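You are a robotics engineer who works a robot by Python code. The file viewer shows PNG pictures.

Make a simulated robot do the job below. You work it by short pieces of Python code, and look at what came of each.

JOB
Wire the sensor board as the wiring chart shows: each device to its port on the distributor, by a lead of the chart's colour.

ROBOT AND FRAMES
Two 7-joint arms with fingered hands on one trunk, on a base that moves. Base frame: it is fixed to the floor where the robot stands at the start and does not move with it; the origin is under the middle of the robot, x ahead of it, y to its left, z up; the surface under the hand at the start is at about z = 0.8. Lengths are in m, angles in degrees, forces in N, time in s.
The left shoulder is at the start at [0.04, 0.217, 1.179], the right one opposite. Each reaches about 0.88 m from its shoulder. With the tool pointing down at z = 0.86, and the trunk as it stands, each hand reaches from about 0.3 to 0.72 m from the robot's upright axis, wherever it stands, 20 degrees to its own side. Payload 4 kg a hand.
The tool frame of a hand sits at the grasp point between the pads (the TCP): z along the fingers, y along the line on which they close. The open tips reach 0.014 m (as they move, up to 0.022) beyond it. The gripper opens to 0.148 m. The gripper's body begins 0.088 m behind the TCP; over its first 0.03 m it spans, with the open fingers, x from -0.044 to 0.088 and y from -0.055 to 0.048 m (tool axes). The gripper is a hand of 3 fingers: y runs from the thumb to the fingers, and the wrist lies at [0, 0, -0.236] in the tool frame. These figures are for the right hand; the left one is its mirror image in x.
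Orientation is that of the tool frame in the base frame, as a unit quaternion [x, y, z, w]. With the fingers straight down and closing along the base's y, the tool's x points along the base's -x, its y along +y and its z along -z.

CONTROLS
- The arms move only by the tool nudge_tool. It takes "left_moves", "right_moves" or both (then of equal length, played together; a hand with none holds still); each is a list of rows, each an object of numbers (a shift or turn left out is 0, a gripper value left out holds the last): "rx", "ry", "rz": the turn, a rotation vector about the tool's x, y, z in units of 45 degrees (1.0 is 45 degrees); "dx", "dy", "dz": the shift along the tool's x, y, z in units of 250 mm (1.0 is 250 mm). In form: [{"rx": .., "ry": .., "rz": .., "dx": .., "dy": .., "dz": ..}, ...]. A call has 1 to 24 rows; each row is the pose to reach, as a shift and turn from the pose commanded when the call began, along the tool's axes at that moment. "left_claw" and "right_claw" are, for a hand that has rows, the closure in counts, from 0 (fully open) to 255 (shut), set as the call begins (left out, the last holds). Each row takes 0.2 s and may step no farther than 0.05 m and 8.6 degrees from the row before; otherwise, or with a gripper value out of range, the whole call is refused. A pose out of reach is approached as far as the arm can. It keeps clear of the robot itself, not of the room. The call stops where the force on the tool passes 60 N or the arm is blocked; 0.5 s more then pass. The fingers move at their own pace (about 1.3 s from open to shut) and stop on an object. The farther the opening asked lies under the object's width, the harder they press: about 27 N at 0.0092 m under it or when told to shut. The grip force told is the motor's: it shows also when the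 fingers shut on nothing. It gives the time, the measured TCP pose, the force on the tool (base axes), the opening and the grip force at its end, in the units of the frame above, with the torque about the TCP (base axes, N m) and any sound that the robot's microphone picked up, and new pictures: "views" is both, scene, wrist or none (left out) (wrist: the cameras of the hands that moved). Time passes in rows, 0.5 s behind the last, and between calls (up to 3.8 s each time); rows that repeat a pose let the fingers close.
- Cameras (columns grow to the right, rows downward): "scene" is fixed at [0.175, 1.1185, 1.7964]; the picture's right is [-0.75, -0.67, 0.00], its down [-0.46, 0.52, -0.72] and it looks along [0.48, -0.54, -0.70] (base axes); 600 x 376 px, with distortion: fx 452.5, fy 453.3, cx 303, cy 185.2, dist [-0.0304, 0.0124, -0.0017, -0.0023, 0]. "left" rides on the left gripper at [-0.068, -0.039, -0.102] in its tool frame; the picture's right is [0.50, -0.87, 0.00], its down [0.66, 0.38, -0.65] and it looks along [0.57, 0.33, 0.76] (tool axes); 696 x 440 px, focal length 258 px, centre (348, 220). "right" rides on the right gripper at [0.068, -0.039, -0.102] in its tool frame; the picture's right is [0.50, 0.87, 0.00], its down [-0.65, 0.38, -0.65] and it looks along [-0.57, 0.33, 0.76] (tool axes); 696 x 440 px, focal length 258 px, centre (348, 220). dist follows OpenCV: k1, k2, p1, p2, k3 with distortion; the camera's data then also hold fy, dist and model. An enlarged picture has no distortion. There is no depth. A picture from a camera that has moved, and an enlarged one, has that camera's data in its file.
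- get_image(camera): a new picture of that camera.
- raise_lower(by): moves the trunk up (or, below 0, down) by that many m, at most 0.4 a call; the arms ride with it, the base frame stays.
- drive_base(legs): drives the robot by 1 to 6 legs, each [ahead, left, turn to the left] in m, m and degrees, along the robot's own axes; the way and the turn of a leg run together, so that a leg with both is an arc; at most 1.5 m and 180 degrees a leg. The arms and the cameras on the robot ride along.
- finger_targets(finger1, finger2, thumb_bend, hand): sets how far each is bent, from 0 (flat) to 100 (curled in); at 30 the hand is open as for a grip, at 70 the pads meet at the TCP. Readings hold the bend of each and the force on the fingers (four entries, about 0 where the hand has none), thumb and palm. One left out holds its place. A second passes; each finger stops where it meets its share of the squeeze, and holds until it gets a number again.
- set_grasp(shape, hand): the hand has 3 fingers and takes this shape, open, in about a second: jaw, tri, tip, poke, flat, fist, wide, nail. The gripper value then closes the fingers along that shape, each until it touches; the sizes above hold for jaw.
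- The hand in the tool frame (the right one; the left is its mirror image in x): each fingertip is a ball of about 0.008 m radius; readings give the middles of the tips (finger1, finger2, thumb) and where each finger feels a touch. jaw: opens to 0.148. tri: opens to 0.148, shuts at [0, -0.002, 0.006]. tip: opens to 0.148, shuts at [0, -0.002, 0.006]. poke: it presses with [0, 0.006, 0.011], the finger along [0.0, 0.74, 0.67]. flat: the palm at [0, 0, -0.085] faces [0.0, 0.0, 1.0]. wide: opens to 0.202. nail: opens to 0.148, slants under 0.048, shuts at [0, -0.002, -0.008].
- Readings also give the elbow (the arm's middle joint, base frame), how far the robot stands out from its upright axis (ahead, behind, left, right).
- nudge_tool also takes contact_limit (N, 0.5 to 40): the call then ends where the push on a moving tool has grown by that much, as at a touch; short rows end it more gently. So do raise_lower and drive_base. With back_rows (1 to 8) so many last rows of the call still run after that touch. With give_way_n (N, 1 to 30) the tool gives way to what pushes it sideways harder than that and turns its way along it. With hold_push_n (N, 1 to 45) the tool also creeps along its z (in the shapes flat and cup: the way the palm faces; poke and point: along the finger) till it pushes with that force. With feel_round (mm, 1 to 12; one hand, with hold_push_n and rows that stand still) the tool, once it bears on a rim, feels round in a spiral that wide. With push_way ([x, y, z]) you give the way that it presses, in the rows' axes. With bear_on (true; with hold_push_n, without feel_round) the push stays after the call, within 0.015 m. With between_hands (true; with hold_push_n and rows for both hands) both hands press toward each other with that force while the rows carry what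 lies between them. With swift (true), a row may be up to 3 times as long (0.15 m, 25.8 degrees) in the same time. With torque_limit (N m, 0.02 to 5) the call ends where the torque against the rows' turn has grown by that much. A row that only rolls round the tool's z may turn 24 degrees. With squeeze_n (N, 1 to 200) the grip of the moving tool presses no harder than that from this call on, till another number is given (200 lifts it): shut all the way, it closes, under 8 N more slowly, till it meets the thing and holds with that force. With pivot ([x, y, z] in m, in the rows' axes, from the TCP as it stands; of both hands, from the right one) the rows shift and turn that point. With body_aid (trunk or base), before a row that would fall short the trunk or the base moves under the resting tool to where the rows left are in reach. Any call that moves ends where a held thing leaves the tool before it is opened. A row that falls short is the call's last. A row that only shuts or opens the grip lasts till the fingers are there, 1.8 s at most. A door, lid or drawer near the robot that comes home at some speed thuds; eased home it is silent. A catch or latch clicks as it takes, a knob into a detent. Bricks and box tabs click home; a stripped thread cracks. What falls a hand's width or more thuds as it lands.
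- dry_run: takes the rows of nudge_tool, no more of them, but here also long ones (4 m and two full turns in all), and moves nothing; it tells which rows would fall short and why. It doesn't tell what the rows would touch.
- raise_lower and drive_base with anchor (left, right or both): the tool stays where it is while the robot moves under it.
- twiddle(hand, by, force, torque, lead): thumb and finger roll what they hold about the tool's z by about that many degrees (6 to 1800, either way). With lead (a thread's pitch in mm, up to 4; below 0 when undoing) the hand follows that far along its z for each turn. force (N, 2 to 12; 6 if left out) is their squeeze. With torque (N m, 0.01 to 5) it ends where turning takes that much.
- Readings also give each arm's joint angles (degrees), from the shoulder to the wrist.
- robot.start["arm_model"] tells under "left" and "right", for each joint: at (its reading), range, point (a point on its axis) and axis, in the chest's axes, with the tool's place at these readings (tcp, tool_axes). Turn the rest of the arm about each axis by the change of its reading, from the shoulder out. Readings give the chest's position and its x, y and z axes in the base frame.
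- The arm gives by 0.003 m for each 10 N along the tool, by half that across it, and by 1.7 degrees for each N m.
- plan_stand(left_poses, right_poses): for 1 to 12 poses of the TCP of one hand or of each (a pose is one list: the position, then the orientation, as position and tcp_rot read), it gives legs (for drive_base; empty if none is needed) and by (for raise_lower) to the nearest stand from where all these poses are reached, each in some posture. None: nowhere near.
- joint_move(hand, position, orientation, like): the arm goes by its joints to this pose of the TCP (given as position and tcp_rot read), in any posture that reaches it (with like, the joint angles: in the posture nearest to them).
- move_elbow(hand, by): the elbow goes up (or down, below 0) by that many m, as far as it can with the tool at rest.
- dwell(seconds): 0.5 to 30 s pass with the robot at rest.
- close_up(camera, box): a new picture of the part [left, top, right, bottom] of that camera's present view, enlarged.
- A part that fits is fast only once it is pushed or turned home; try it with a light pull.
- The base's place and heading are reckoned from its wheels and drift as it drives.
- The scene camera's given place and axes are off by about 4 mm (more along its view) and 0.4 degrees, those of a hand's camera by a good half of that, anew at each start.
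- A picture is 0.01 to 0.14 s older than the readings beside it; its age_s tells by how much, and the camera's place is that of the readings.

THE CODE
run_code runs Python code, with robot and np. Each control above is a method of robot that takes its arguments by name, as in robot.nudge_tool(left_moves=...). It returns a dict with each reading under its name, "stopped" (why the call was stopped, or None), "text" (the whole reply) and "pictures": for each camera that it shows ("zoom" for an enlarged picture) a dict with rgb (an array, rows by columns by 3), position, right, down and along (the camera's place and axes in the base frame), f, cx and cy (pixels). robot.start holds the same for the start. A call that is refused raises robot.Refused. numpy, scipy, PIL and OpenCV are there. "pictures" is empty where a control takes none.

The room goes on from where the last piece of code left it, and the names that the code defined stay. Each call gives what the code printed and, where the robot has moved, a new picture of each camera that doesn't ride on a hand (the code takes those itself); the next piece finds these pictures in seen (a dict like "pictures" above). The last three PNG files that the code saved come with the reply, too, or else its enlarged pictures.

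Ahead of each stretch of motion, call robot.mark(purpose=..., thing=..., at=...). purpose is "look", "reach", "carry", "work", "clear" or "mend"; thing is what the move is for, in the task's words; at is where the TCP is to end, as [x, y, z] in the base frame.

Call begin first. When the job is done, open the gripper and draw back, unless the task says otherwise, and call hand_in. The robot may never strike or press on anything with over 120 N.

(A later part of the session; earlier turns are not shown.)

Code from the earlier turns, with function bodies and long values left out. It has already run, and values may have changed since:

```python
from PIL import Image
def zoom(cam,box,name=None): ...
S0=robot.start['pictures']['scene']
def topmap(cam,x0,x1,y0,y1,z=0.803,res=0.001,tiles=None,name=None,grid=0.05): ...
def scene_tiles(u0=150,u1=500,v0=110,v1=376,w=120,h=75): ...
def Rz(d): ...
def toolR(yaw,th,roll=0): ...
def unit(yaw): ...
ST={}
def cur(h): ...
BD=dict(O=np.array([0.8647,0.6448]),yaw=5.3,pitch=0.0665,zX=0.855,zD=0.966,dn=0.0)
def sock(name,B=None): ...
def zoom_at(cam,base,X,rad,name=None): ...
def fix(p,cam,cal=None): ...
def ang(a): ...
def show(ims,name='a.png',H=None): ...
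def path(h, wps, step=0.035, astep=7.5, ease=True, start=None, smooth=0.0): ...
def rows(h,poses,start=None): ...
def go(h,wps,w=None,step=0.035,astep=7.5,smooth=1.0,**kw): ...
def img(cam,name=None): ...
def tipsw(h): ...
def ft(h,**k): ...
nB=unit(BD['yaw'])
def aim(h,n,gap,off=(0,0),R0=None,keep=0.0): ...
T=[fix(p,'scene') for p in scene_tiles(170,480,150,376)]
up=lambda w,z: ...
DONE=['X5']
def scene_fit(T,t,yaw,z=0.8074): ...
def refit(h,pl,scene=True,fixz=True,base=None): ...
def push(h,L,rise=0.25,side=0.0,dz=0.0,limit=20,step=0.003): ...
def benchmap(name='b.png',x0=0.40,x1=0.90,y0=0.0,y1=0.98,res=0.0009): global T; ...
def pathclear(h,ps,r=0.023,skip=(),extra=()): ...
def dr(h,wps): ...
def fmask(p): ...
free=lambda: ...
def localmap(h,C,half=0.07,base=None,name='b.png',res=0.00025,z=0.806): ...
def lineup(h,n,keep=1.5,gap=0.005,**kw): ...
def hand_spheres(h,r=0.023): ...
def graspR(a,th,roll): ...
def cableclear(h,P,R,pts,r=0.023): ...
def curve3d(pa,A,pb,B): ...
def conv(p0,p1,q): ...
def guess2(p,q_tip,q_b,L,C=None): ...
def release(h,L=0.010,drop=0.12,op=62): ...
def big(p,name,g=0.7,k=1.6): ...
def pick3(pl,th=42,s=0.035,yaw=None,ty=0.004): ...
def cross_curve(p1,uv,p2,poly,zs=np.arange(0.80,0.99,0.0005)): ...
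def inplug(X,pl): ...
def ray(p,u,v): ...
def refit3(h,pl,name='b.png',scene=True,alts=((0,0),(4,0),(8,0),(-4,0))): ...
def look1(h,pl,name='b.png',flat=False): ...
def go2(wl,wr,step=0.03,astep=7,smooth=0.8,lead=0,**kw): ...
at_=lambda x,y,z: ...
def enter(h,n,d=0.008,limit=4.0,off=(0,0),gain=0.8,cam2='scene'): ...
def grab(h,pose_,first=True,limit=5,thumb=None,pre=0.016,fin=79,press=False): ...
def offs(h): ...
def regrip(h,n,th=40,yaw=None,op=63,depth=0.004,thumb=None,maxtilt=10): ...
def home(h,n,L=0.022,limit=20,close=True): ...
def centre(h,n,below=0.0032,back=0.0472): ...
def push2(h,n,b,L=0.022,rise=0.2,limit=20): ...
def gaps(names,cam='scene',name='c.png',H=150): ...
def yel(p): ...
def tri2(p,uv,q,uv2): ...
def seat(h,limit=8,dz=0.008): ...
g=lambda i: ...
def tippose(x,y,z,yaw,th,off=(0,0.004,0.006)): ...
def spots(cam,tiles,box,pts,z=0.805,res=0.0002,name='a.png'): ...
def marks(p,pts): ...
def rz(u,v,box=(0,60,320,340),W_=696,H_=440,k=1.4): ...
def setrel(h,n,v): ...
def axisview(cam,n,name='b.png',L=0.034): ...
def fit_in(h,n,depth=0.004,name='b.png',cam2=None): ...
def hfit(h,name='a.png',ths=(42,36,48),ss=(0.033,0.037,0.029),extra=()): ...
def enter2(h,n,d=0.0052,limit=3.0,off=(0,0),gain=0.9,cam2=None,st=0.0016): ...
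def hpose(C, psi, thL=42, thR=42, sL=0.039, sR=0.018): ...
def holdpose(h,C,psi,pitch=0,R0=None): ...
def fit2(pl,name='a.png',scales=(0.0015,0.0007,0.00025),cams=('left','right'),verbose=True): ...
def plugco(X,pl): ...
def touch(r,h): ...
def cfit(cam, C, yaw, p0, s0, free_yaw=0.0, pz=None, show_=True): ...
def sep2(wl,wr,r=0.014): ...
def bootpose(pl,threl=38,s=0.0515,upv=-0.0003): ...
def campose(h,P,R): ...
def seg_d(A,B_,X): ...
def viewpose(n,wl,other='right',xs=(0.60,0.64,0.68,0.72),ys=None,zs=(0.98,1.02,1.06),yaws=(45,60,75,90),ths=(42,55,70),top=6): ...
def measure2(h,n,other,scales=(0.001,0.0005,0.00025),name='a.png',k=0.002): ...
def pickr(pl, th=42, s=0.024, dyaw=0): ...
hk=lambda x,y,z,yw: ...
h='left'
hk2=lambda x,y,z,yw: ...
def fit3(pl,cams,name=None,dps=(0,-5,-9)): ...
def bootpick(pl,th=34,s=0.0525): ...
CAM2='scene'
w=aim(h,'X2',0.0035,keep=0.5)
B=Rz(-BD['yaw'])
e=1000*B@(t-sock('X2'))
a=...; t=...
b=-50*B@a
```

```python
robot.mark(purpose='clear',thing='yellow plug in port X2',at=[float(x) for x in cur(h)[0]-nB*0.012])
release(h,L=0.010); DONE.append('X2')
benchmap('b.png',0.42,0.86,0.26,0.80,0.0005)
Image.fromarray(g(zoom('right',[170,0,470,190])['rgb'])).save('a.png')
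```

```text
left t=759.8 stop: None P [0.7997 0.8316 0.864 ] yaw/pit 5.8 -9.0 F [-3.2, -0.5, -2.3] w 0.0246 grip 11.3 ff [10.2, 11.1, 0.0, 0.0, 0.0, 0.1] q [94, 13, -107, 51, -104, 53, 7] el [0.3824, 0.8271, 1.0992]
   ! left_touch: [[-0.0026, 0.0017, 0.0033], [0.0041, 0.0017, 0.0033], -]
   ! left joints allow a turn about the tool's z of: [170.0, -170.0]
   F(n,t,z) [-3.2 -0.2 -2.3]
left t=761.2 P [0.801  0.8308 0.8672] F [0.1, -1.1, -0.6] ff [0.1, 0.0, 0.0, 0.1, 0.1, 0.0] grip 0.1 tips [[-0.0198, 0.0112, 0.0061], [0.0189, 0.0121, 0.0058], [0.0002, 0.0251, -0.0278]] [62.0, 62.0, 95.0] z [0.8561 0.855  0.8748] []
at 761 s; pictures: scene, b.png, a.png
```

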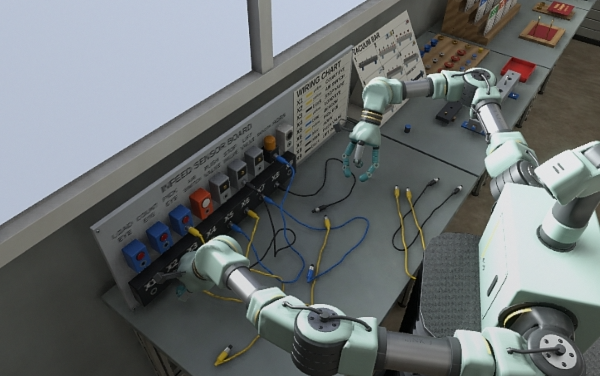

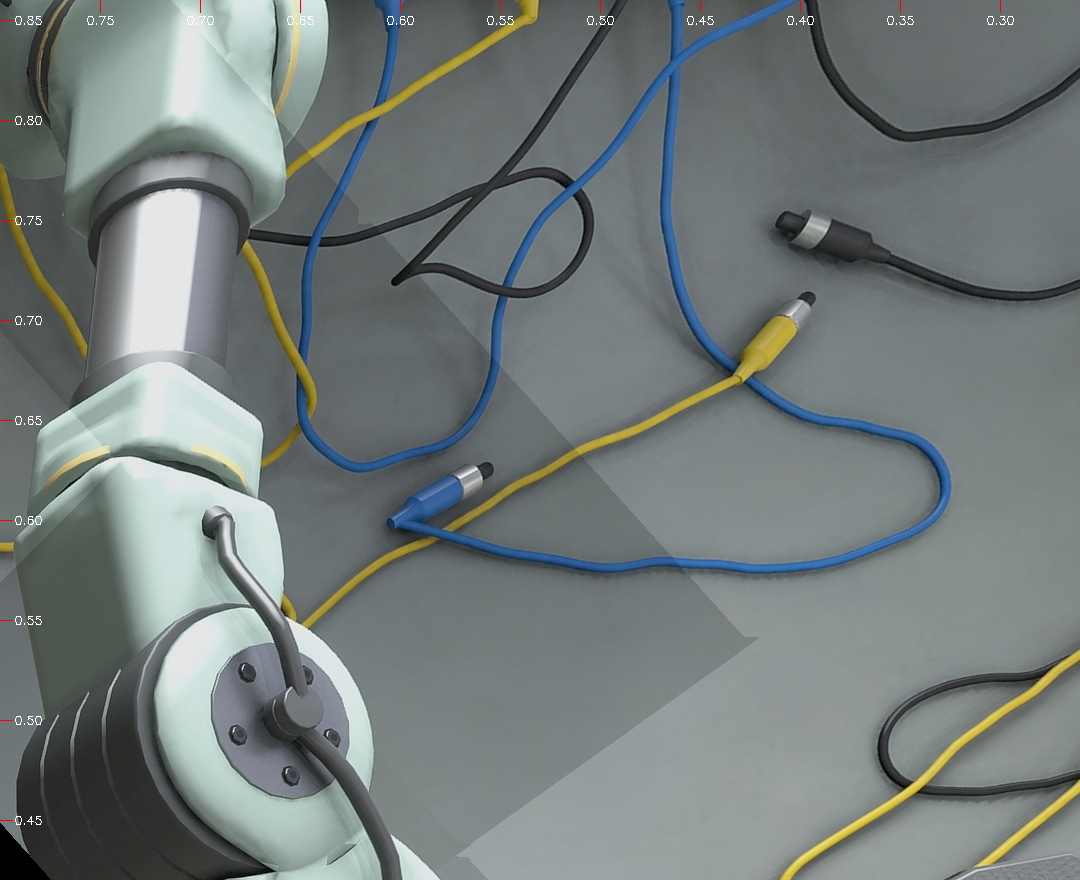

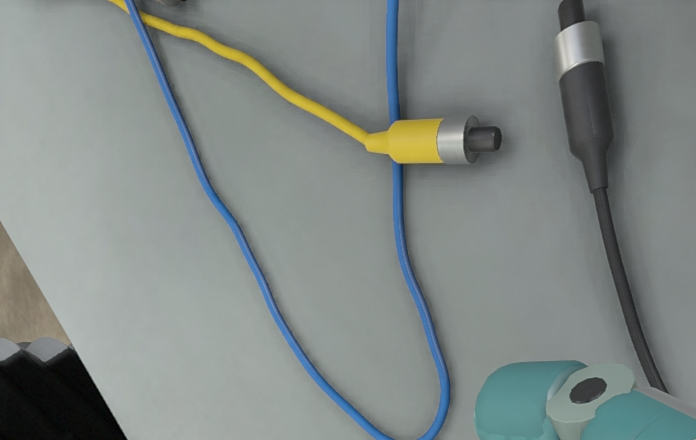

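```python
c2,im=scene_fit(T,(0.622,0.557),-61)
gp=pickr(c2,40,0.015)
W=[(np.array([0.648,0.46,0.90]),toolR(114,40)),up(gp,0.04),up(gp,0.017)]
dr('right',W+[gp]); print(sep2(cur('left'),gp,0.02),pathclear('right',path('right',W)))
robot.mark(purpose='reach',thing='free plug of the blue lead from X7',at=[float(x) for x in gp[0]])
go('right',W,step=0.028,smooth=0.7)
c2,ims=refit('right',c2,scene=False)
ir=fix(img('right'),'right'); zr=fix(zoom_at('right',ir,c2[0]-0.02*c2[1],0.05),'right')
l=unit(ang(c2[1])[0]+90); pts=[c2[0]-0.010*c2[1]+l*s for s in (0.016,-0.023)]
m=spots('right',[zr],(0.565,0.665,0.52,0.63),pts,z=0.8025,res=0.0002)
Image.fromarray(g(zr['rgb'])).save('b.png')
m=spots('scene',T,(0.565,0.665,0.52,0.63),pts,z=0.8025,res=0.0002,name='c.png')
```

```text
[0.624  0.5578 0.8074] -60.8 0.52
every row is in reach
0.1858800869531777 [('f11-bench', 27), ('f21-bench', 27), ('cam-plugD8', 76), ('cam-dev9', 99)]
right t=764.5 stop: None P [0.6168 0.5707 0.8365] yaw/pit 119.1 -4.8 F [-0.4, -0.4, -0.5] w 0.0312 grip 0.1 ff [0.0, 0.0, 0.0, 0.0, 0.0, 0.0] q [99, 40, -115, 102, -66, 45, -64] el [0.6448, 0.1776, 1.1153]
   ! right joints allow a turn about the tool's z of: [270.0, -110.0]
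plug [0.6243 0.5565 0.8074] yaw -60.6 score 0.55 moved [ 0.3 -1.2  0. ]
at 764 s; pictures: scene, a.png, b.png, c.png
```

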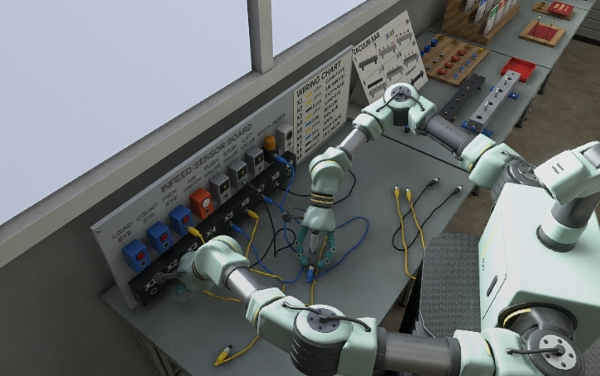

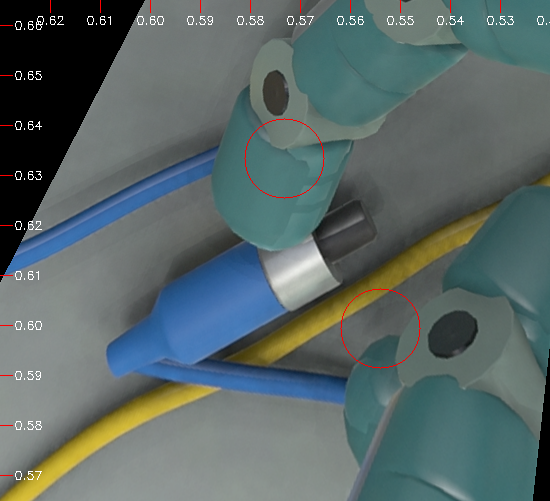

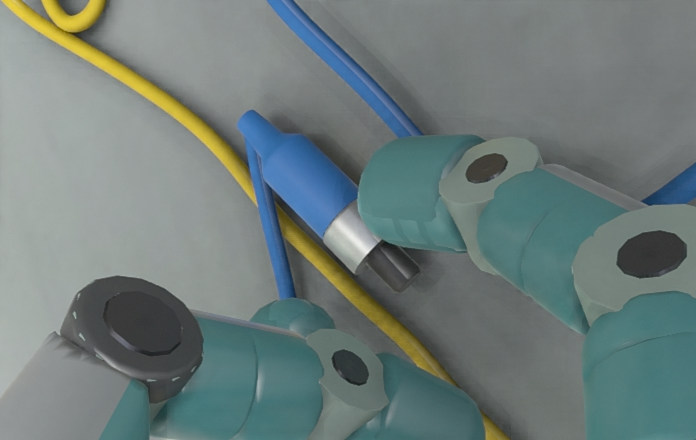

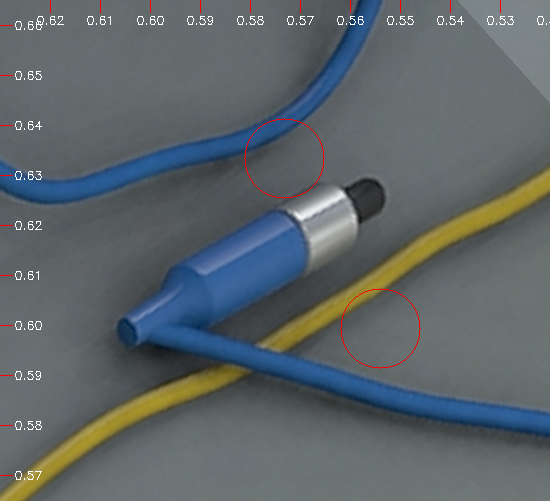

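```python
h='right'; R_=toolR(ang(c2[1])[0]+180,40); tp=np.array(ST[h+'_fingertips'])[:2].mean(0)
c=c2[0]-0.0115*c2[1]-l*0.0048; c[2]=0.8058
w=(c-R_@tp,R_)
r=go(h,[up(w,0.013),w],step=0.004,contact_limit=4.5); print([plugco(X,c2) for X in tipsw(h)[:2]],tipsw(h)[:2,2])
Image.fromarray(g(zoom_at('right',fix(img('right'),'right'),c2[0]-0.02*c2[1],0.045)['rgb'])).save('b.png')
```

```text
right t=766.8 stop: stopped in row 7 (right hand): the force on the tool changed by as much as was asked; the commanded pose now lies on the row's line, as far along as the tool got P [0.6095 0.5696 0.8223] yaw/pit 119.3 -5.0 F [-1.2, 0.9, 5.2] w 0.0317 grip 2.8 ff [2.5, 3.3, 0.0, 0.0, 0.0, 0.0] q [98, 40, -116, 102, -67, 43, -63] el [0.643, 0.1735, 1.1076]
   ! right_touch: [[0.0165, 0.0163, 0.0145], [-0.0157, 0.0158, 0.0158], -]
   ! right joints allow a turn about the tool's z of: [270.0, -110.0]
   ! stopped in row 7 (right hand): the force on the tool changed by as much as was asked; the commanded pose now lies on the row's line, as far along as the tool got
[[12.8, 13.1, 2.5], [12.4, -24.4, 1.8]] [0.8099 0.8092]
at 767 s; pictures: scene, b.png
```

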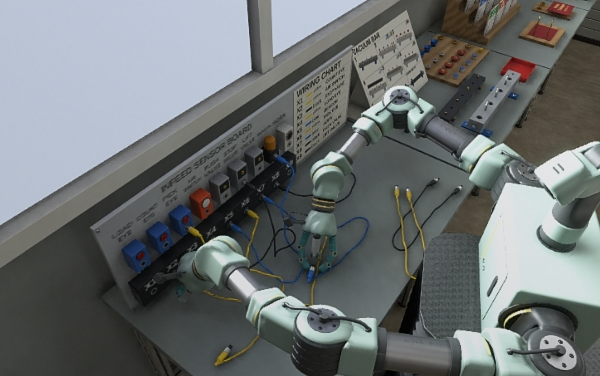

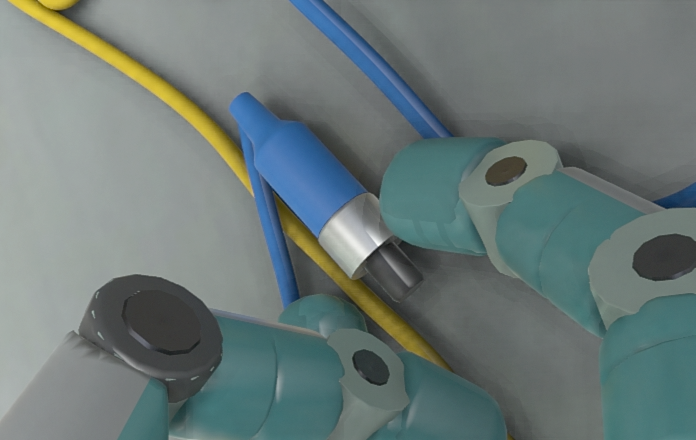

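```python
ft(h,finger1=69,finger2=69); t_=np.array(ST[h+'_fingertips'])
r=ft(h,finger1=80,finger2=80)
Image.fromarray(g(zoom_at('right',fix(img('right'),'right'),c2[0]-0.02*c2[1],0.045)['rgb'])).save('b.png')
Image.fromarray(g(zoom_at('scene',fix(S0,'scene'),c2[0]-0.02*c2[1],0.05)['rgb'])).save('a.png')
```

```text
right t=768.0 P [0.6123 0.5678 0.8199] F [0.5, -0.3, 1.2] ff [2.6, 2.6, 0.0, 0.0, 0.0, 0.1] grip 1.5 tips [[0.0141, 0.004, 0.0091], [-0.0137, 0.0033, 0.0099], [0.0, 0.0276, -0.0324]] [65.0, 65.0, 96.0] z [0.8103 0.8103 0.8269] ['right_touch: [[0.0083, 0.0046, 0.0117], [-0.0076, 0.0034, 0.0114], -]']
right t=768.9 P [0.6122 0.5682 0.8195] F [0.3, 0.0, 1.0] ff [5.2, 4.5, 0.1, 0.1, 0.0, 0.1] grip 4.8 tips [[0.0113, 0.0024, 0.0084], [-0.0138, 0.0036, 0.0104], [0.0, 0.0276, -0.0324]] [67.0, 65.0, 99.0] z [0.8115 0.8093 0.8265] ['right_touch: [[0.0066, 0.0034, 0.0099], [-0.0078, 0.003, 0.0102], -]']
at 769 s; pictures: scene, b.png, a.png
```

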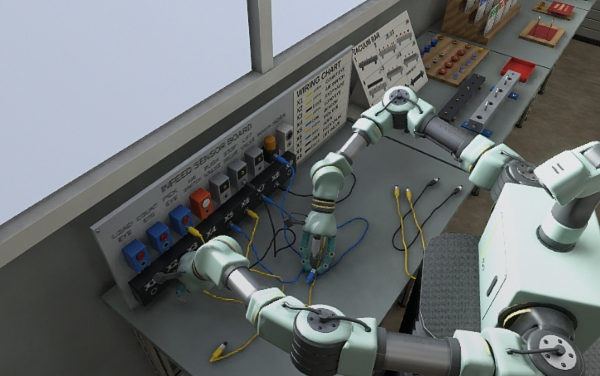

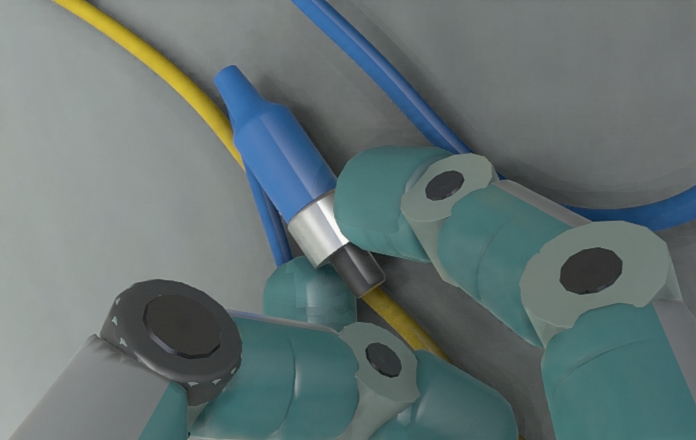

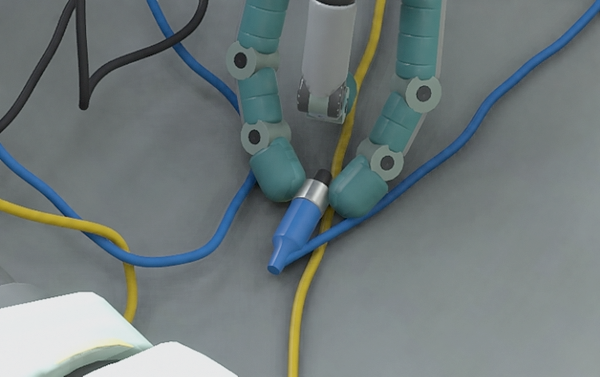

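```python
ft(h,finger1=83,finger2=83)
P,Rm=cur(h)
robot.mark(purpose='carry',thing='free plug of the blue lead from X7, off the yellow strand',at=[0.67,0.14,0.82])
r=go(h,[(P+[0,-0.003,0.032],Rm)],step=0.01); print(ST[h+'_fingertips'])
show([g(zoom_at('right',fix(img('right'),'right'),c2[0]-0.02*c2[1]+[0,0,0.03],0.05)['rgb']),g(zoom_at('scene',fix(S0,'scene'),c2[0]-0.02*c2[1],0.07)['rgb'])],'a.png',H=350)
benchmap('b.png',0.45,0.85,0.60,0.99,0.0006)
```

```text
right t=770.1 P [0.6123 0.5682 0.8195] F [0.6, 0.3, 0.4] ff [6.4, 6.3, 0.0, 0.0, 0.0, 0.0] grip 6.1 tips [[0.0105, 0.0019, 0.0054], [-0.0138, 0.0032, 0.0093], [0.0, 0.0276, -0.0324]] [69.0, 65.0, 100.0] z [0.8141 0.8104 0.8265] ['right_touch: [[0.0058, 0.002, 0.0088], [-0.0092, 0.0023, 0.0099], -]']
right t=771.6 stop: None P [0.6119 0.5668 0.8527] yaw/pit 119.2 -4.9 F [0.3, 0.4, -0.8] w 0.0328 grip 6.1 ff [6.3, 6.3, 0.1, 0.0, 0.0, 0.0] q [101, 41, -115, 104, -67, 46, -62] el [0.6404, 0.1693, 1.1254]
   ! right_touch: [[0.0063, 0.0025, 0.0096], [-0.0092, 0.002, 0.0098], -]
   ! right joints allow a turn about the tool's z of: [270.0, -110.0]
[[0.0105, 0.0019, 0.0054], [-0.0138, 0.0032, 0.0093], [0.0, 0.0276, -0.0324]]
at 772 s; pictures: scene, a.png, b.png
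```

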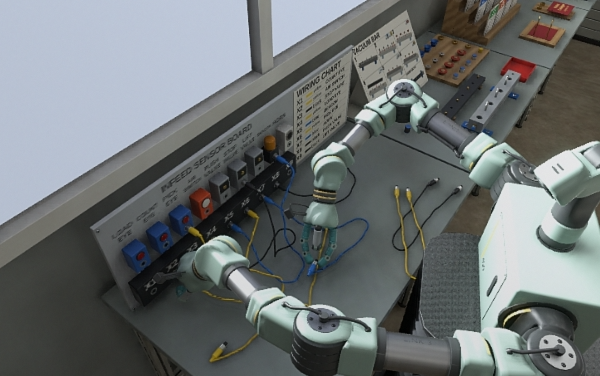

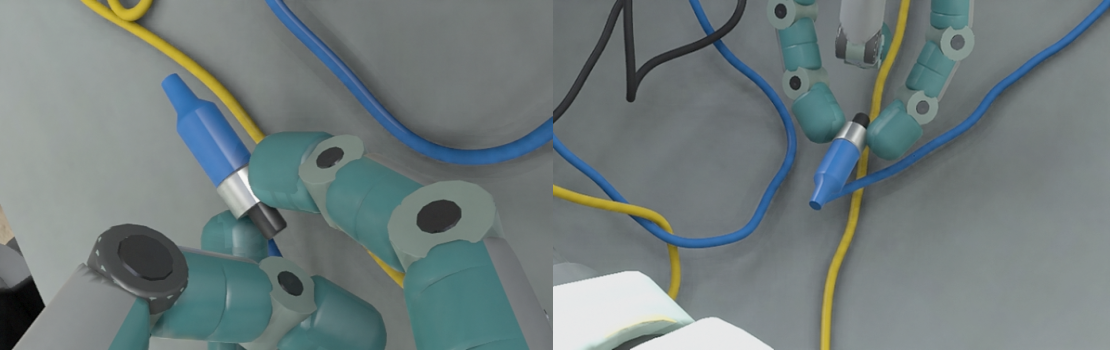

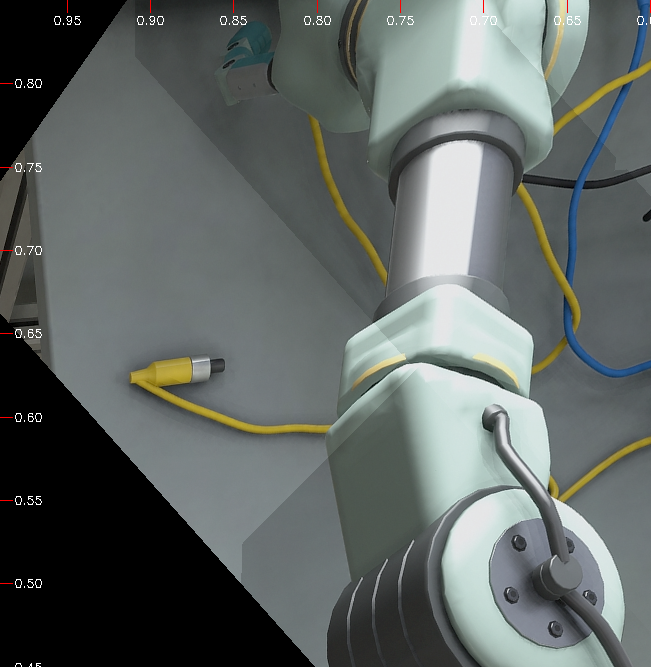

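```python
P,Rm=cur('right'); tp=np.array(ST['right_fingertips'])[:2].mean(0)
for (x,y,yw) in [(0.69,0.06,95),(0.69,0.06,80),(0.69,0.06,65),(0.68,0.10,90)]:
    W=[tippose(0.57,0.46,0.89,112,40,tp),tippose(0.60,0.28,0.90,100,40,tp),tippose(x,y,0.85,yw,40,tp),tippose(x,y,0.809,yw,40,tp)]
    print(x,y,yw,end=' '); dr('right',W)
print(robot.start['arm_model']['right'] if False else [ (j['range']) for j in robot.start['arm_model']['right']['joints']] if 'joints' in robot.start['arm_model']['right'] else robot.start['arm_model']['right'])
```

```text
0.69 0.06 95 every row is in reach
0.69 0.06 80 every row is in reach
0.69 0.06 65 every row is in reach
0.68 0.1 90 every row is in reach
{'at': [124.33, 2.52, -93.7, 75.46, -96.63, 118.88, 123.5], 'range': [[-66.0, 170.0], [-23.0, 147.0], [-147.0, 147.0], [2.0, 144.0], [-164.0, 164.0], [-164.0, 164.0], [-172.0, 172.0]], 'point': [[0.0353, -0.1487, 0.0007], [0.0353, -0.2188, 0.0005], [0.1255, -0.2238, 0.0626], [0.338, -0.2053, 0.2067], [0.386, -0.1294, 0.2338], [0.4383, 0.0508, 0.2558], [0.4387, 0.0509, 0.2008]], 'axis': [[0.0, -1.0, -0.0019], [0.5673, 0.0016, -0.8235], [0.8227, -0.0451, 0.5666], [-0.5638, 0.0629, 0.8235], [0.277, 0.9537, 0.1168], [-0.4744, 0.7236, -0.5014], [0.007, 0.0029, -1.0]], 'slides': [False, False, False, False, False, False, False], 'tcp': [0.44, 0.0515, 0.0202], 'tool_axes': [[-1.0, 0.0002, -0.007], [0.0001, 1.0, 0.0029], [0.007, 0.0029, -1.0]]}
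at 772 s; pictures: scene
```

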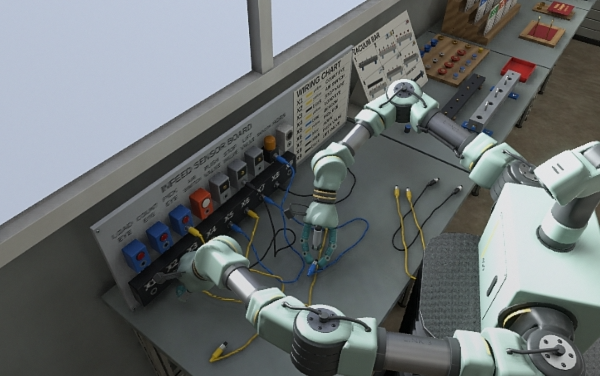

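```python
zz=fix(zoom('scene',[330,0,560,150]),'scene'); Image.fromarray(g(zz['rgb'])).save('a.png')
T2=[fix(p,'scene') for p in scene_tiles(300,560,0,220)]
m=topmap('scene',0.40,1.0,-0.60,0.35,tiles=T2,name='b.png',res=0.001)
```

```text
at 772 s; pictures: a.png, b.png
```

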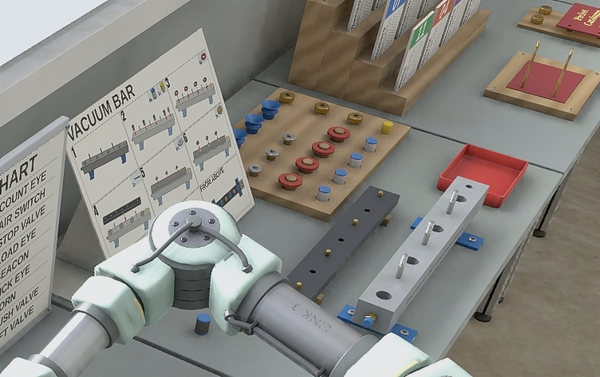

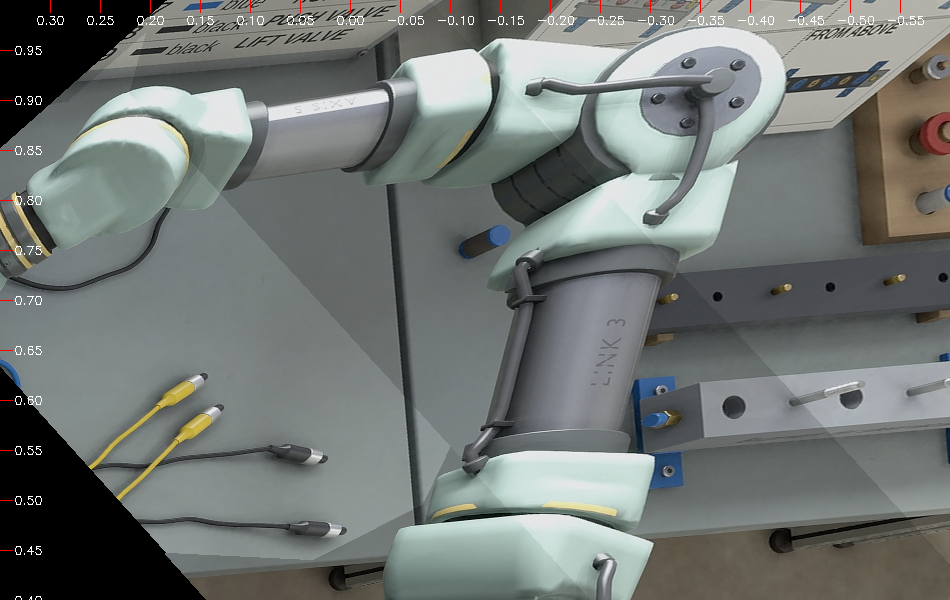

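```python
P,Rm=cur('left')
WR=[tippose(0.575,0.48,0.885,114,40,tp),tippose(0.60,0.30,0.895,103,40,tp),tippose(0.675,0.12,0.865,96,40,tp),tippose(0.69,0.065,0.828,95,40,tp)]
WL=[(P+[0,0,0.028]-nB*0.012,Rm),(P+[-0.17,-0.01,0.06],Rm),(np.array([0.575,0.66,0.935]),toolR(-20,35)),(np.array([0.62,0.48,0.88]),toolR(-40,34))]
go2(WL,WR,step=0.028,astep=6,lead=-1,test=True)
print(robot.dry_run(left_moves=rows('left',WL),right_moves=rows('right',WR))['text'].split('\n')[0])
robot.mark(purpose='carry',thing='free plug of the blue lead from X7, laid aside',at=[float(x) for x in WR[-1][0]])
go2(WL,WR,step=0.028,astep=6,lead=-1)
Image.fromarray(g(img('right')['rgb'])).save('a.png'); Image.fromarray(g(img('left')['rgb'])).save('c.png')
benchmap('b.png',0.40,0.86,-0.03,0.55,0.0007)
```

```text
rows 22 hands apart 0.199 [('th0-plugX2', 1), ('f20-plugX2', 2), ('f10-plugX2', 6), ('f21-bench', 74)] [('f11-bench', 27), ('f21-bench', 27)]
every row is in reach
rows 22 hands apart 0.199 [('th0-plugX2', 1), ('f20-plugX2', 2), ('f10-plugX2', 6), ('f21-bench', 74)] [('f11-bench', 27), ('f21-bench', 27)]
left t=777.5 stop: None P [0.6192 0.4785 0.879 ] yaw/pit -40.0 -11.0 F [0.5, 0.4, 0.4] w 0.0265 grip 0.1 ff [0.1, 0.1, 0.1, 0.0, 0.0, 0.0] q [103, 9, -106, 108, -118, 52, 28] el [0.39, 0.802, 1.1546]
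right t=777.5 stop: None P [0.6944 0.0615 0.8366] yaw/pit 95.3 -5.1 F [1.5, -0.3, 0.8] w 0.0329 grip 5.9 ff [6.1, 5.8, 0.1, 0.0, 0.1, 0.0] q [113, 100, -118, 81, -83, 99, -121] el [0.4251, -0.1079, 1.0509]
   ! right_touch: [[0.0056, 0.0013, 0.0084], [-0.0087, 0.0021, 0.0097], -]
   ! left joints allow a turn about the tool's z of: [290.0, -190.0]
   ! right joints allow a turn about the tool's z of: [290.0, -50.0]
at 777 s; pictures: scene, a.png, c.png, b.png
```

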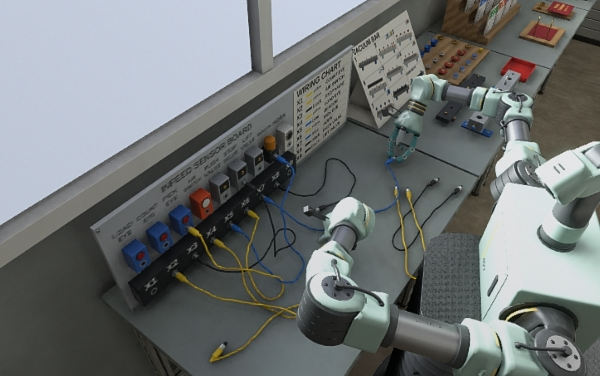

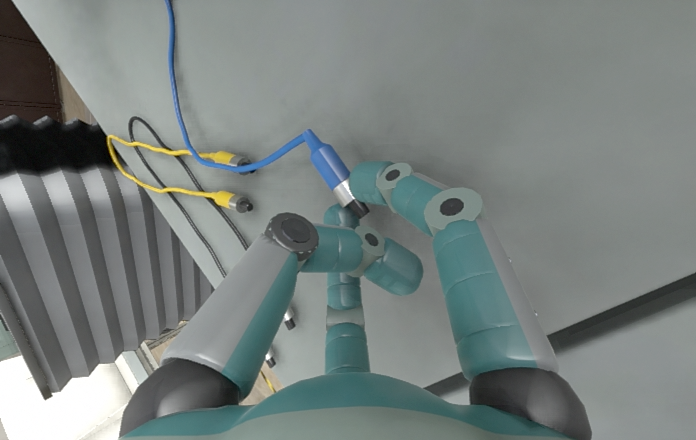

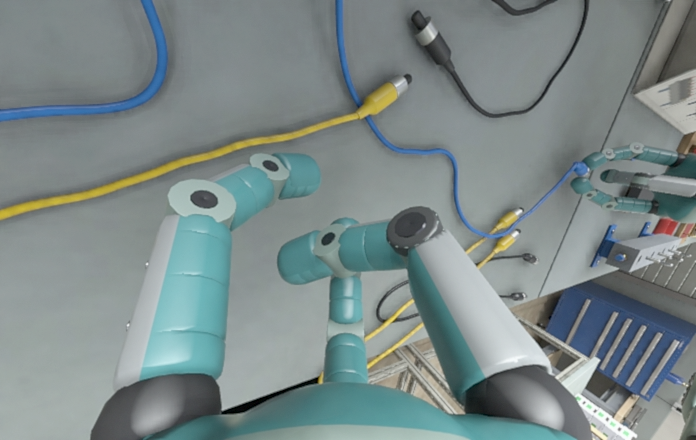

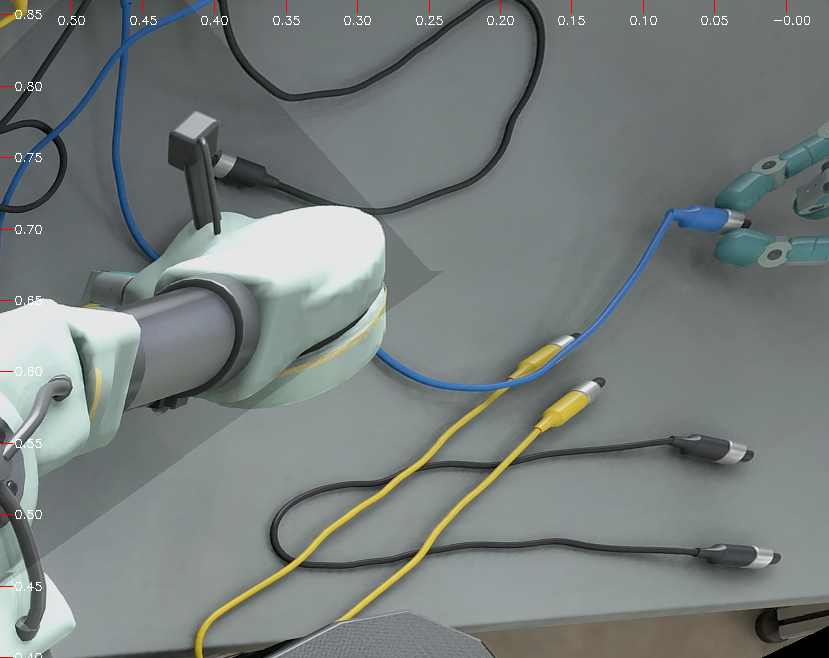

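```python
h='right'
WR=[tippose(0.712,0.05,0.855,91,40,tp),tippose(0.748,0.025,0.85,86,40,tp),tippose(0.748,0.025,0.826,86,40,tp)]
dr(h,WR+[tippose(0.748,0.025,0.808,86,40,tp)])
robot.mark(purpose='carry',thing='free plug of the blue lead from X7, laid aside',at=[float(x) for x in tippose(0.748,0.025,0.809,86,40,tp)[0]])
go(h,WR,step=0.018,smooth=0.7)
Image.fromarray(g(img('right')['rgb'])).save('a.png')
benchmap('b.png',0.40,0.86,-0.08,0.55,0.0007)
```

```text
every row is in reach
right t=779.4 stop: None P [0.7509 0.0218 0.8333] yaw/pit 85.9 -5.2 F [-0.3, 0.2, 0.0] w 0.0328 grip 5.8 ff [5.8, 5.9, 0.0, 0.1, 0.0, 0.0] q [109, 93, -120, 64, -75, 96, -124] el [0.4664, -0.0912, 1.0677]
   ! right_touch: [[0.0057, 0.0025, 0.0088], [-0.009, 0.0022, 0.0107], -]
   ! right joints allow a turn about the tool's z of: [290.0, -40.0]
at 779 s; pictures: scene, a.png, b.png
```

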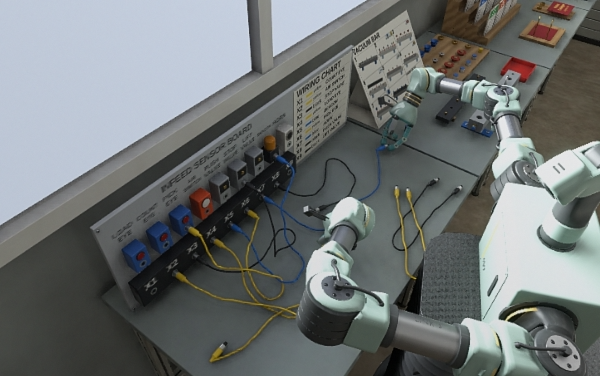

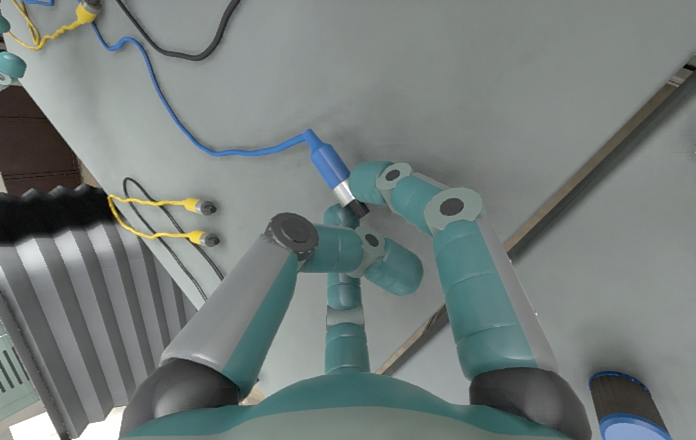

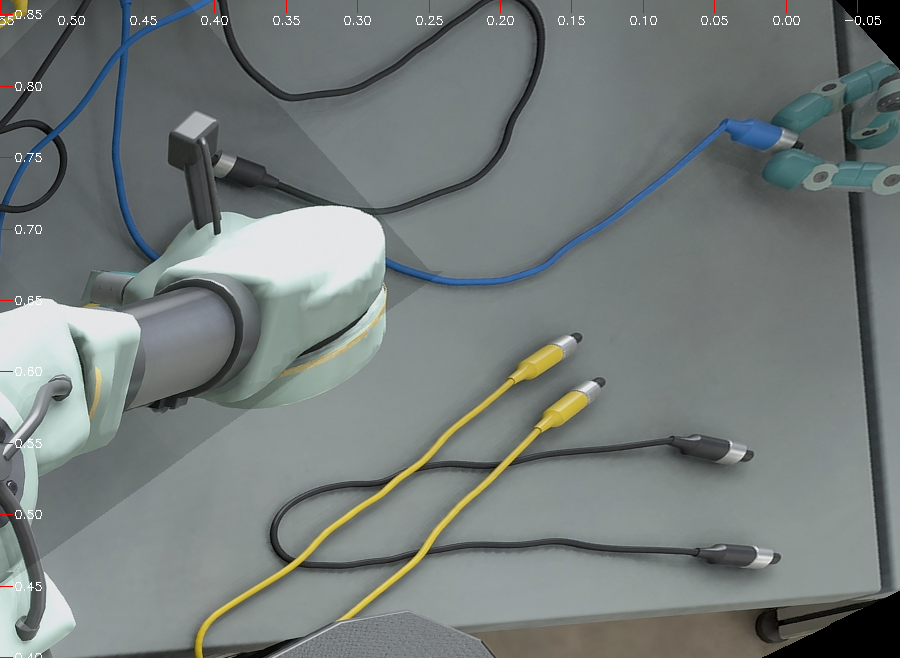

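```python
P,Rm=cur(h)
r=go(h,[(P+[0,0,0.8075-tipsw(h)[:2,2].mean()],Rm)],step=0.005,contact_limit=2.5)
robot.mark(purpose='clear',thing='free plug of the blue lead from X7',at=[float(x) for x in P+[0,0,0.03]])
ft(h,finger1=63,finger2=63)
Image.fromarray(g(img('right')['rgb'])).save('b.png')
yc1,i1=fit3((np.array([0.7095,0.3975,0.8066]),unit(-41)),('left',),dps=(-3,-6)); show(i1,'a.png',H=330)
```

```text
right t=781.3 stop: stopped in row 5 (right hand): the force on the tool changed by as much as was asked; the commanded pose now lies on the row's line, as far along as the tool got P [0.7497 0.02   0.8163] yaw/pit 85.9 -5.2 F [-0.4, 0.5, 0.1] w 0.0329 grip 5.9 ff [5.3, 6.3, 0.0, 0.1, 0.0, 0.0] q [106, 92, -122, 63, -70, 93, -126] el [0.4648, -0.0861, 1.069]
   ! right_touch: [[0.0056, 0.0019, 0.0085], [-0.0078, 0.002, 0.0092], -]
   ! right joints allow a turn about the tool's z of: [290.0, -40.0]
   ! stopped in row 5 (right hand): the force on the tool changed by as much as was asked; the commanded pose now lies on the row's line, as far along as the tool got
right t=782.7 P [0.7493 0.0226 0.8178] F [-0.1, -0.8, 2.7] ff [1.0, 1.5, 0.1, 0.1, 0.0, 0.0] grip 1.0 tips [[0.0199, 0.0063, 0.0056], [-0.0132, 0.003, 0.0078], [-0.0002, 0.0267, -0.0335]] [64.0, 66.0, 99.0] z [0.8095 0.8098 0.8265] ['right_touch: [[0.0164, 0.0092, 0.0166], [-0.0103, 0.0068, 0.0174], -]']
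plug [0.7078 0.404  0.8097] [-44.9  -1.2] score 0.57 z at s=10,36,51 [10.  10.5 10.8]
at 783 s; pictures: scene, b.png, a.png
```

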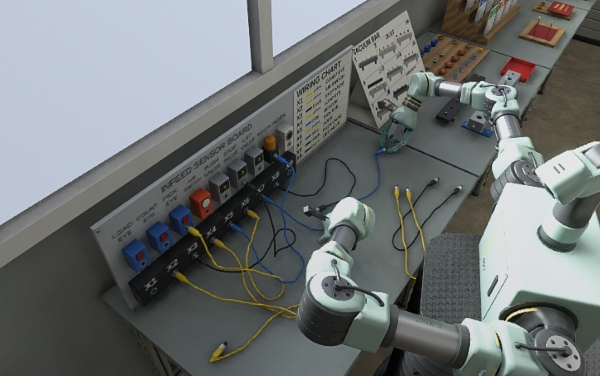

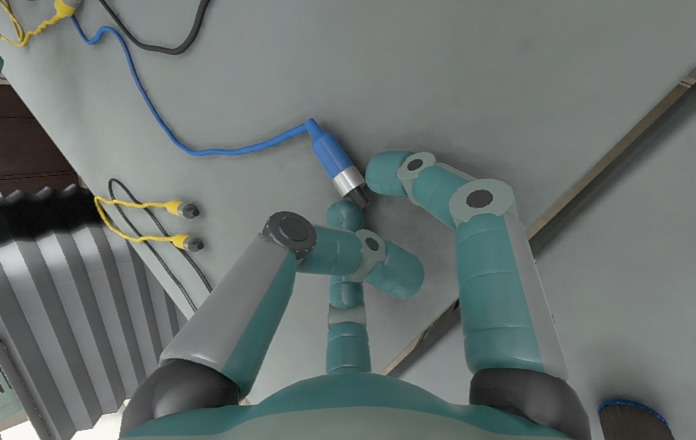

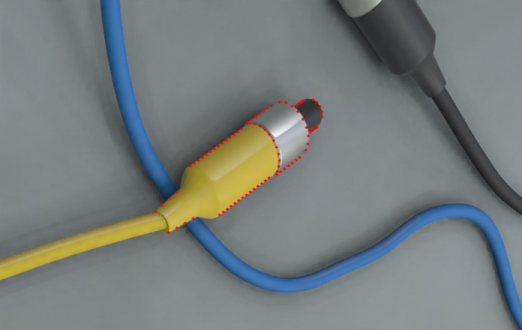

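```python
PR,RR=cur('right'); gp=bootpick((np.array([0.7095,0.3995,0.807]),unit(-44)))
WR=[(PR+[0,-0.003,0.03],RR),(np.array([0.72,0.14,0.90]),toolR(92,40)),(np.array([0.715,0.28,0.895]),toolR(95,40))]
WL=[up(gp,0.04),up(gp,0.016)]
robot.mark(purpose='reach',thing='yellow plug for the AIR SWITCH, by its boot',at=[float(x) for x in gp[0]])
go2(WL,WR,step=0.028,astep=6)
ft('left',finger1=65,finger2=65)
yc1,i1=fit3((np.array([0.7095,0.3995,0.8066]),unit(-44)),('left','right'),dps=(0,-3,-6)); show(i1,'a.png',H=330); print([plugco(X,yc1) for X in tipsw('left')[:2]])
```

```text
rows 12 hands apart 0.142 [('f21-bench', 26), ('f11-bench', 26)] [('f21-bench', 26), ('f11-bench', 26)]
left t=783.6 stop: stopped in row 2 (right hand): the held thing left the tool; the commanded pose is now the measured one P [0.6199 0.4777 0.8789] yaw/pit -40.4 -10.9 F [-0.4, -0.3, 1.0] w 0.0264 grip 0.1 ff [0.1, 0.0, 0.1, 0.1, 0.1, 0.0] q [103, 9, -106, 108, -118, 52, 27] el [0.3898, 0.803, 1.1532]
right t=783.6 stop: stopped in row 2 (right hand): the held thing left the tool; the commanded pose is now the measured one P [0.7477 0.0219 0.8199] yaw/pit 85.9 -5.2 F [0.0, -0.3, 0.6] w 0.0314 grip 0.2 ff [0.1, 0.4, 0.1, 0.1, 0.0, 0.0] q [106, 92, -121, 64, -71, 93, -125] el [0.4628, -0.0925, 1.0665]
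   ! right_touch: [-, [-0.015, 0.0116, 0.0163], -]
   ! left joints allow a turn about the tool's z of: [290.0, -190.0]
   ! right joints allow a turn about the tool's z of: [290.0, -40.0]
   ! stopped in row 2 (right hand): the held thing left the tool; the commanded pose is now the measured one
left t=785.0 P [0.62   0.4776 0.8788] F [0.2, -0.6, 0.2] ff [0.0, 0.0, 0.0, 0.0, 0.1, 0.0] grip 0.1 tips [[-0.015, 0.0093, 0.0067], [0.0153, 0.0087, 0.0058], [0.0002, 0.0251, -0.0278]] [65.0, 65.0, 95.0] z [0.8681 0.8691 0.888 ] ['right_touch: [[0.0148, 0.0125, 0.0145], [-0.015, 0.0124, 0.0137], -]']
plug [0.7101 0.4008 0.8038] [-44.    1.9] score 0.77 z at s=10,36,51 [3.5 2.7 2.2]
[[121.0, 7.4, 68.2], [119.0, -22.8, 69.2]]
at 785 s; pictures: scene, a.png
```

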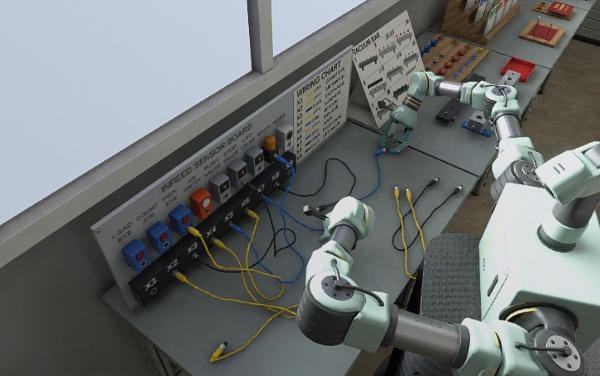

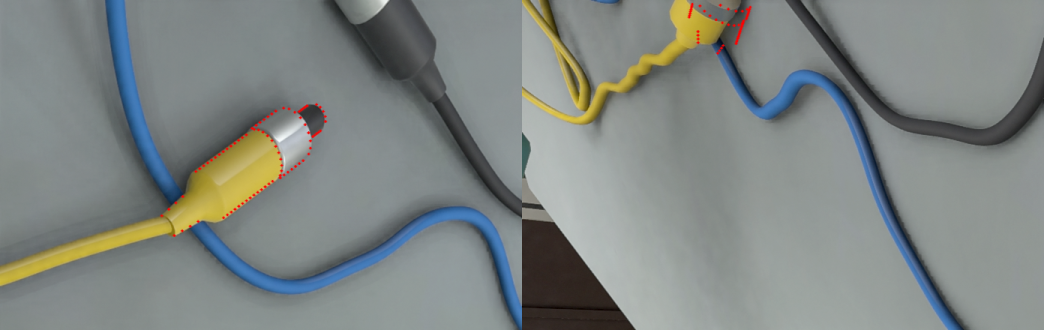

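```python
def left_stop(): return ST['stopped'] is not None and 'held thing left' in ST['stopped']
def go2e(WL,WR,**kw):
    for i in range(3):
        r=go2(WL,WR,**kw)
        if not left_stop(): return r
def goe(h,W,**kw):
    for i in range(3):
        r=go(h,W,**kw)
        if not left_stop(): return r
go2e(WL,WR,step=0.028,astep=6)
yc1,i1=fit3((np.array([0.7095,0.3995,0.8066]),unit(-44)),('left','right'),dps=(0,-3,-6)); show(i1,'a.png',H=330); print([plugco(X,yc1) for X in tipsw('left')[:2]])
```

```text
rows 12 hands apart 0.142 [('f21-bench', 26), ('f11-bench', 26)] [('f21-bench', 26), ('f11-bench', 27)]
left t=786.0 stop: stopped in row 3 (right hand): the held thing left the tool; the commanded pose is now the measured one P [0.6275 0.4736 0.8778] yaw/pit -40.7 -11.1 F [0.1, 0.1, 0.5] w 0.0253 grip 0.0 ff [0.1, 0.0, 0.0, 0.0, 0.0, 0.0] q [102, 7, -106, 106, -117, 52, 25] el [0.3953, 0.796, 1.1477]
right t=786.0 stop: stopped in row 3 (right hand): the held thing left the tool; the commanded pose is now the measured one P [0.7489 0.0219 0.8311] yaw/pit 86.0 -5.2 F [-0.1, -0.8, -0.6] w 0.0311 grip 0.1 ff [0.0, 0.0, 0.0, 0.0, 0.0, 0.0] q [106, 93, -118, 64, -73, 95, -125] el [0.4635, -0.0896, 1.0693]
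   ! left joints allow a turn about the tool's z of: [290.0, -190.0]
   ! right joints allow a turn about the tool's z of: [290.0, -40.0]
   ! stopped in row 3 (right hand): the held thing left the tool; the commanded pose is now the measured one
rows 12 hands apart 0.142 [('f21-bench', 26), ('f11-bench', 26)] [('f21-bench', 36), ('f11-bench', 36)]
left t=788.9 stop: None P [0.6734 0.4362 0.8307] yaw/pit -44.0 -11.2 F [0.2, 0.2, -0.2] w 0.0253 grip 0.0 ff [0.1, 0.1, 0.0, 0.0, 0.0, 0.1] q [96, -1, -107, 91, -113, 48, 15] el [0.4199, 0.7484, 1.1069]
right t=788.9 stop: None P [0.7139 0.2791 0.8921] yaw/pit 95.0 -5.0 F [-0.1, -0.4, 0.0] w 0.0304 grip 0.1 ff [0.0, 0.1, 0.0, 0.1, 0.0, 0.0] q [103, 83, -105, 103, -77, 73, -77] el [0.5143, -0.0549, 1.0877]
   ! left joints allow a turn about the tool's z of: [190.0, -200.0]
   ! right joints allow a turn about the tool's z of: [250.0, -90.0]
plug [0.7095 0.4029 0.8076] [-45.2  -3.3] score 1.14 z at s=10,36,51 [ 8.2  9.7 10.5]
[[54.0, 12.8, 9.3], [53.4, -17.5, 10.3]]
at 789 s; pictures: scene, a.png
```

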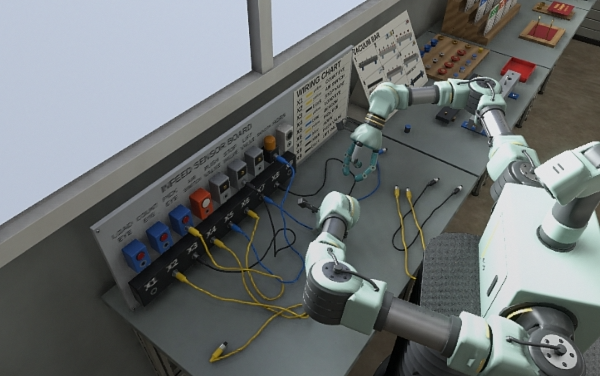

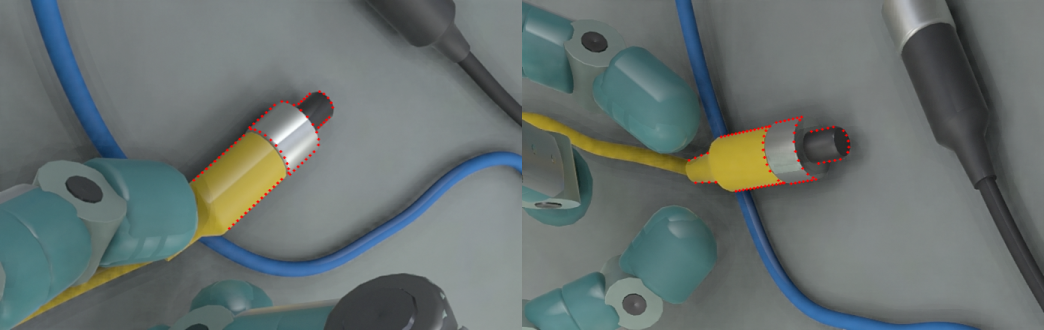

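```python
h='left'; l=unit(ang(yc1[1])[0]+90)
zr=fix(zoom_at('right',fix(img('right'),'right'),yc1[0]-0.045*yc1[1],0.05),'right'); zl=fix(zoom_at('left',fix(img('left'),'left'),yc1[0]-0.045*yc1[1],0.045),'left')
pts=[yc1[0]-0.0555*yc1[1]+l*s for s in (0.015,-0.015)]
show([spots(c,[p],(0.635,0.725,0.39,0.48),pts,z=0.8025,res=0.0002,name=None) for c,p in (('left',zl),('right',zr))],'a.png',H=450)
```

```text
at 789 s; pictures: a.png
```

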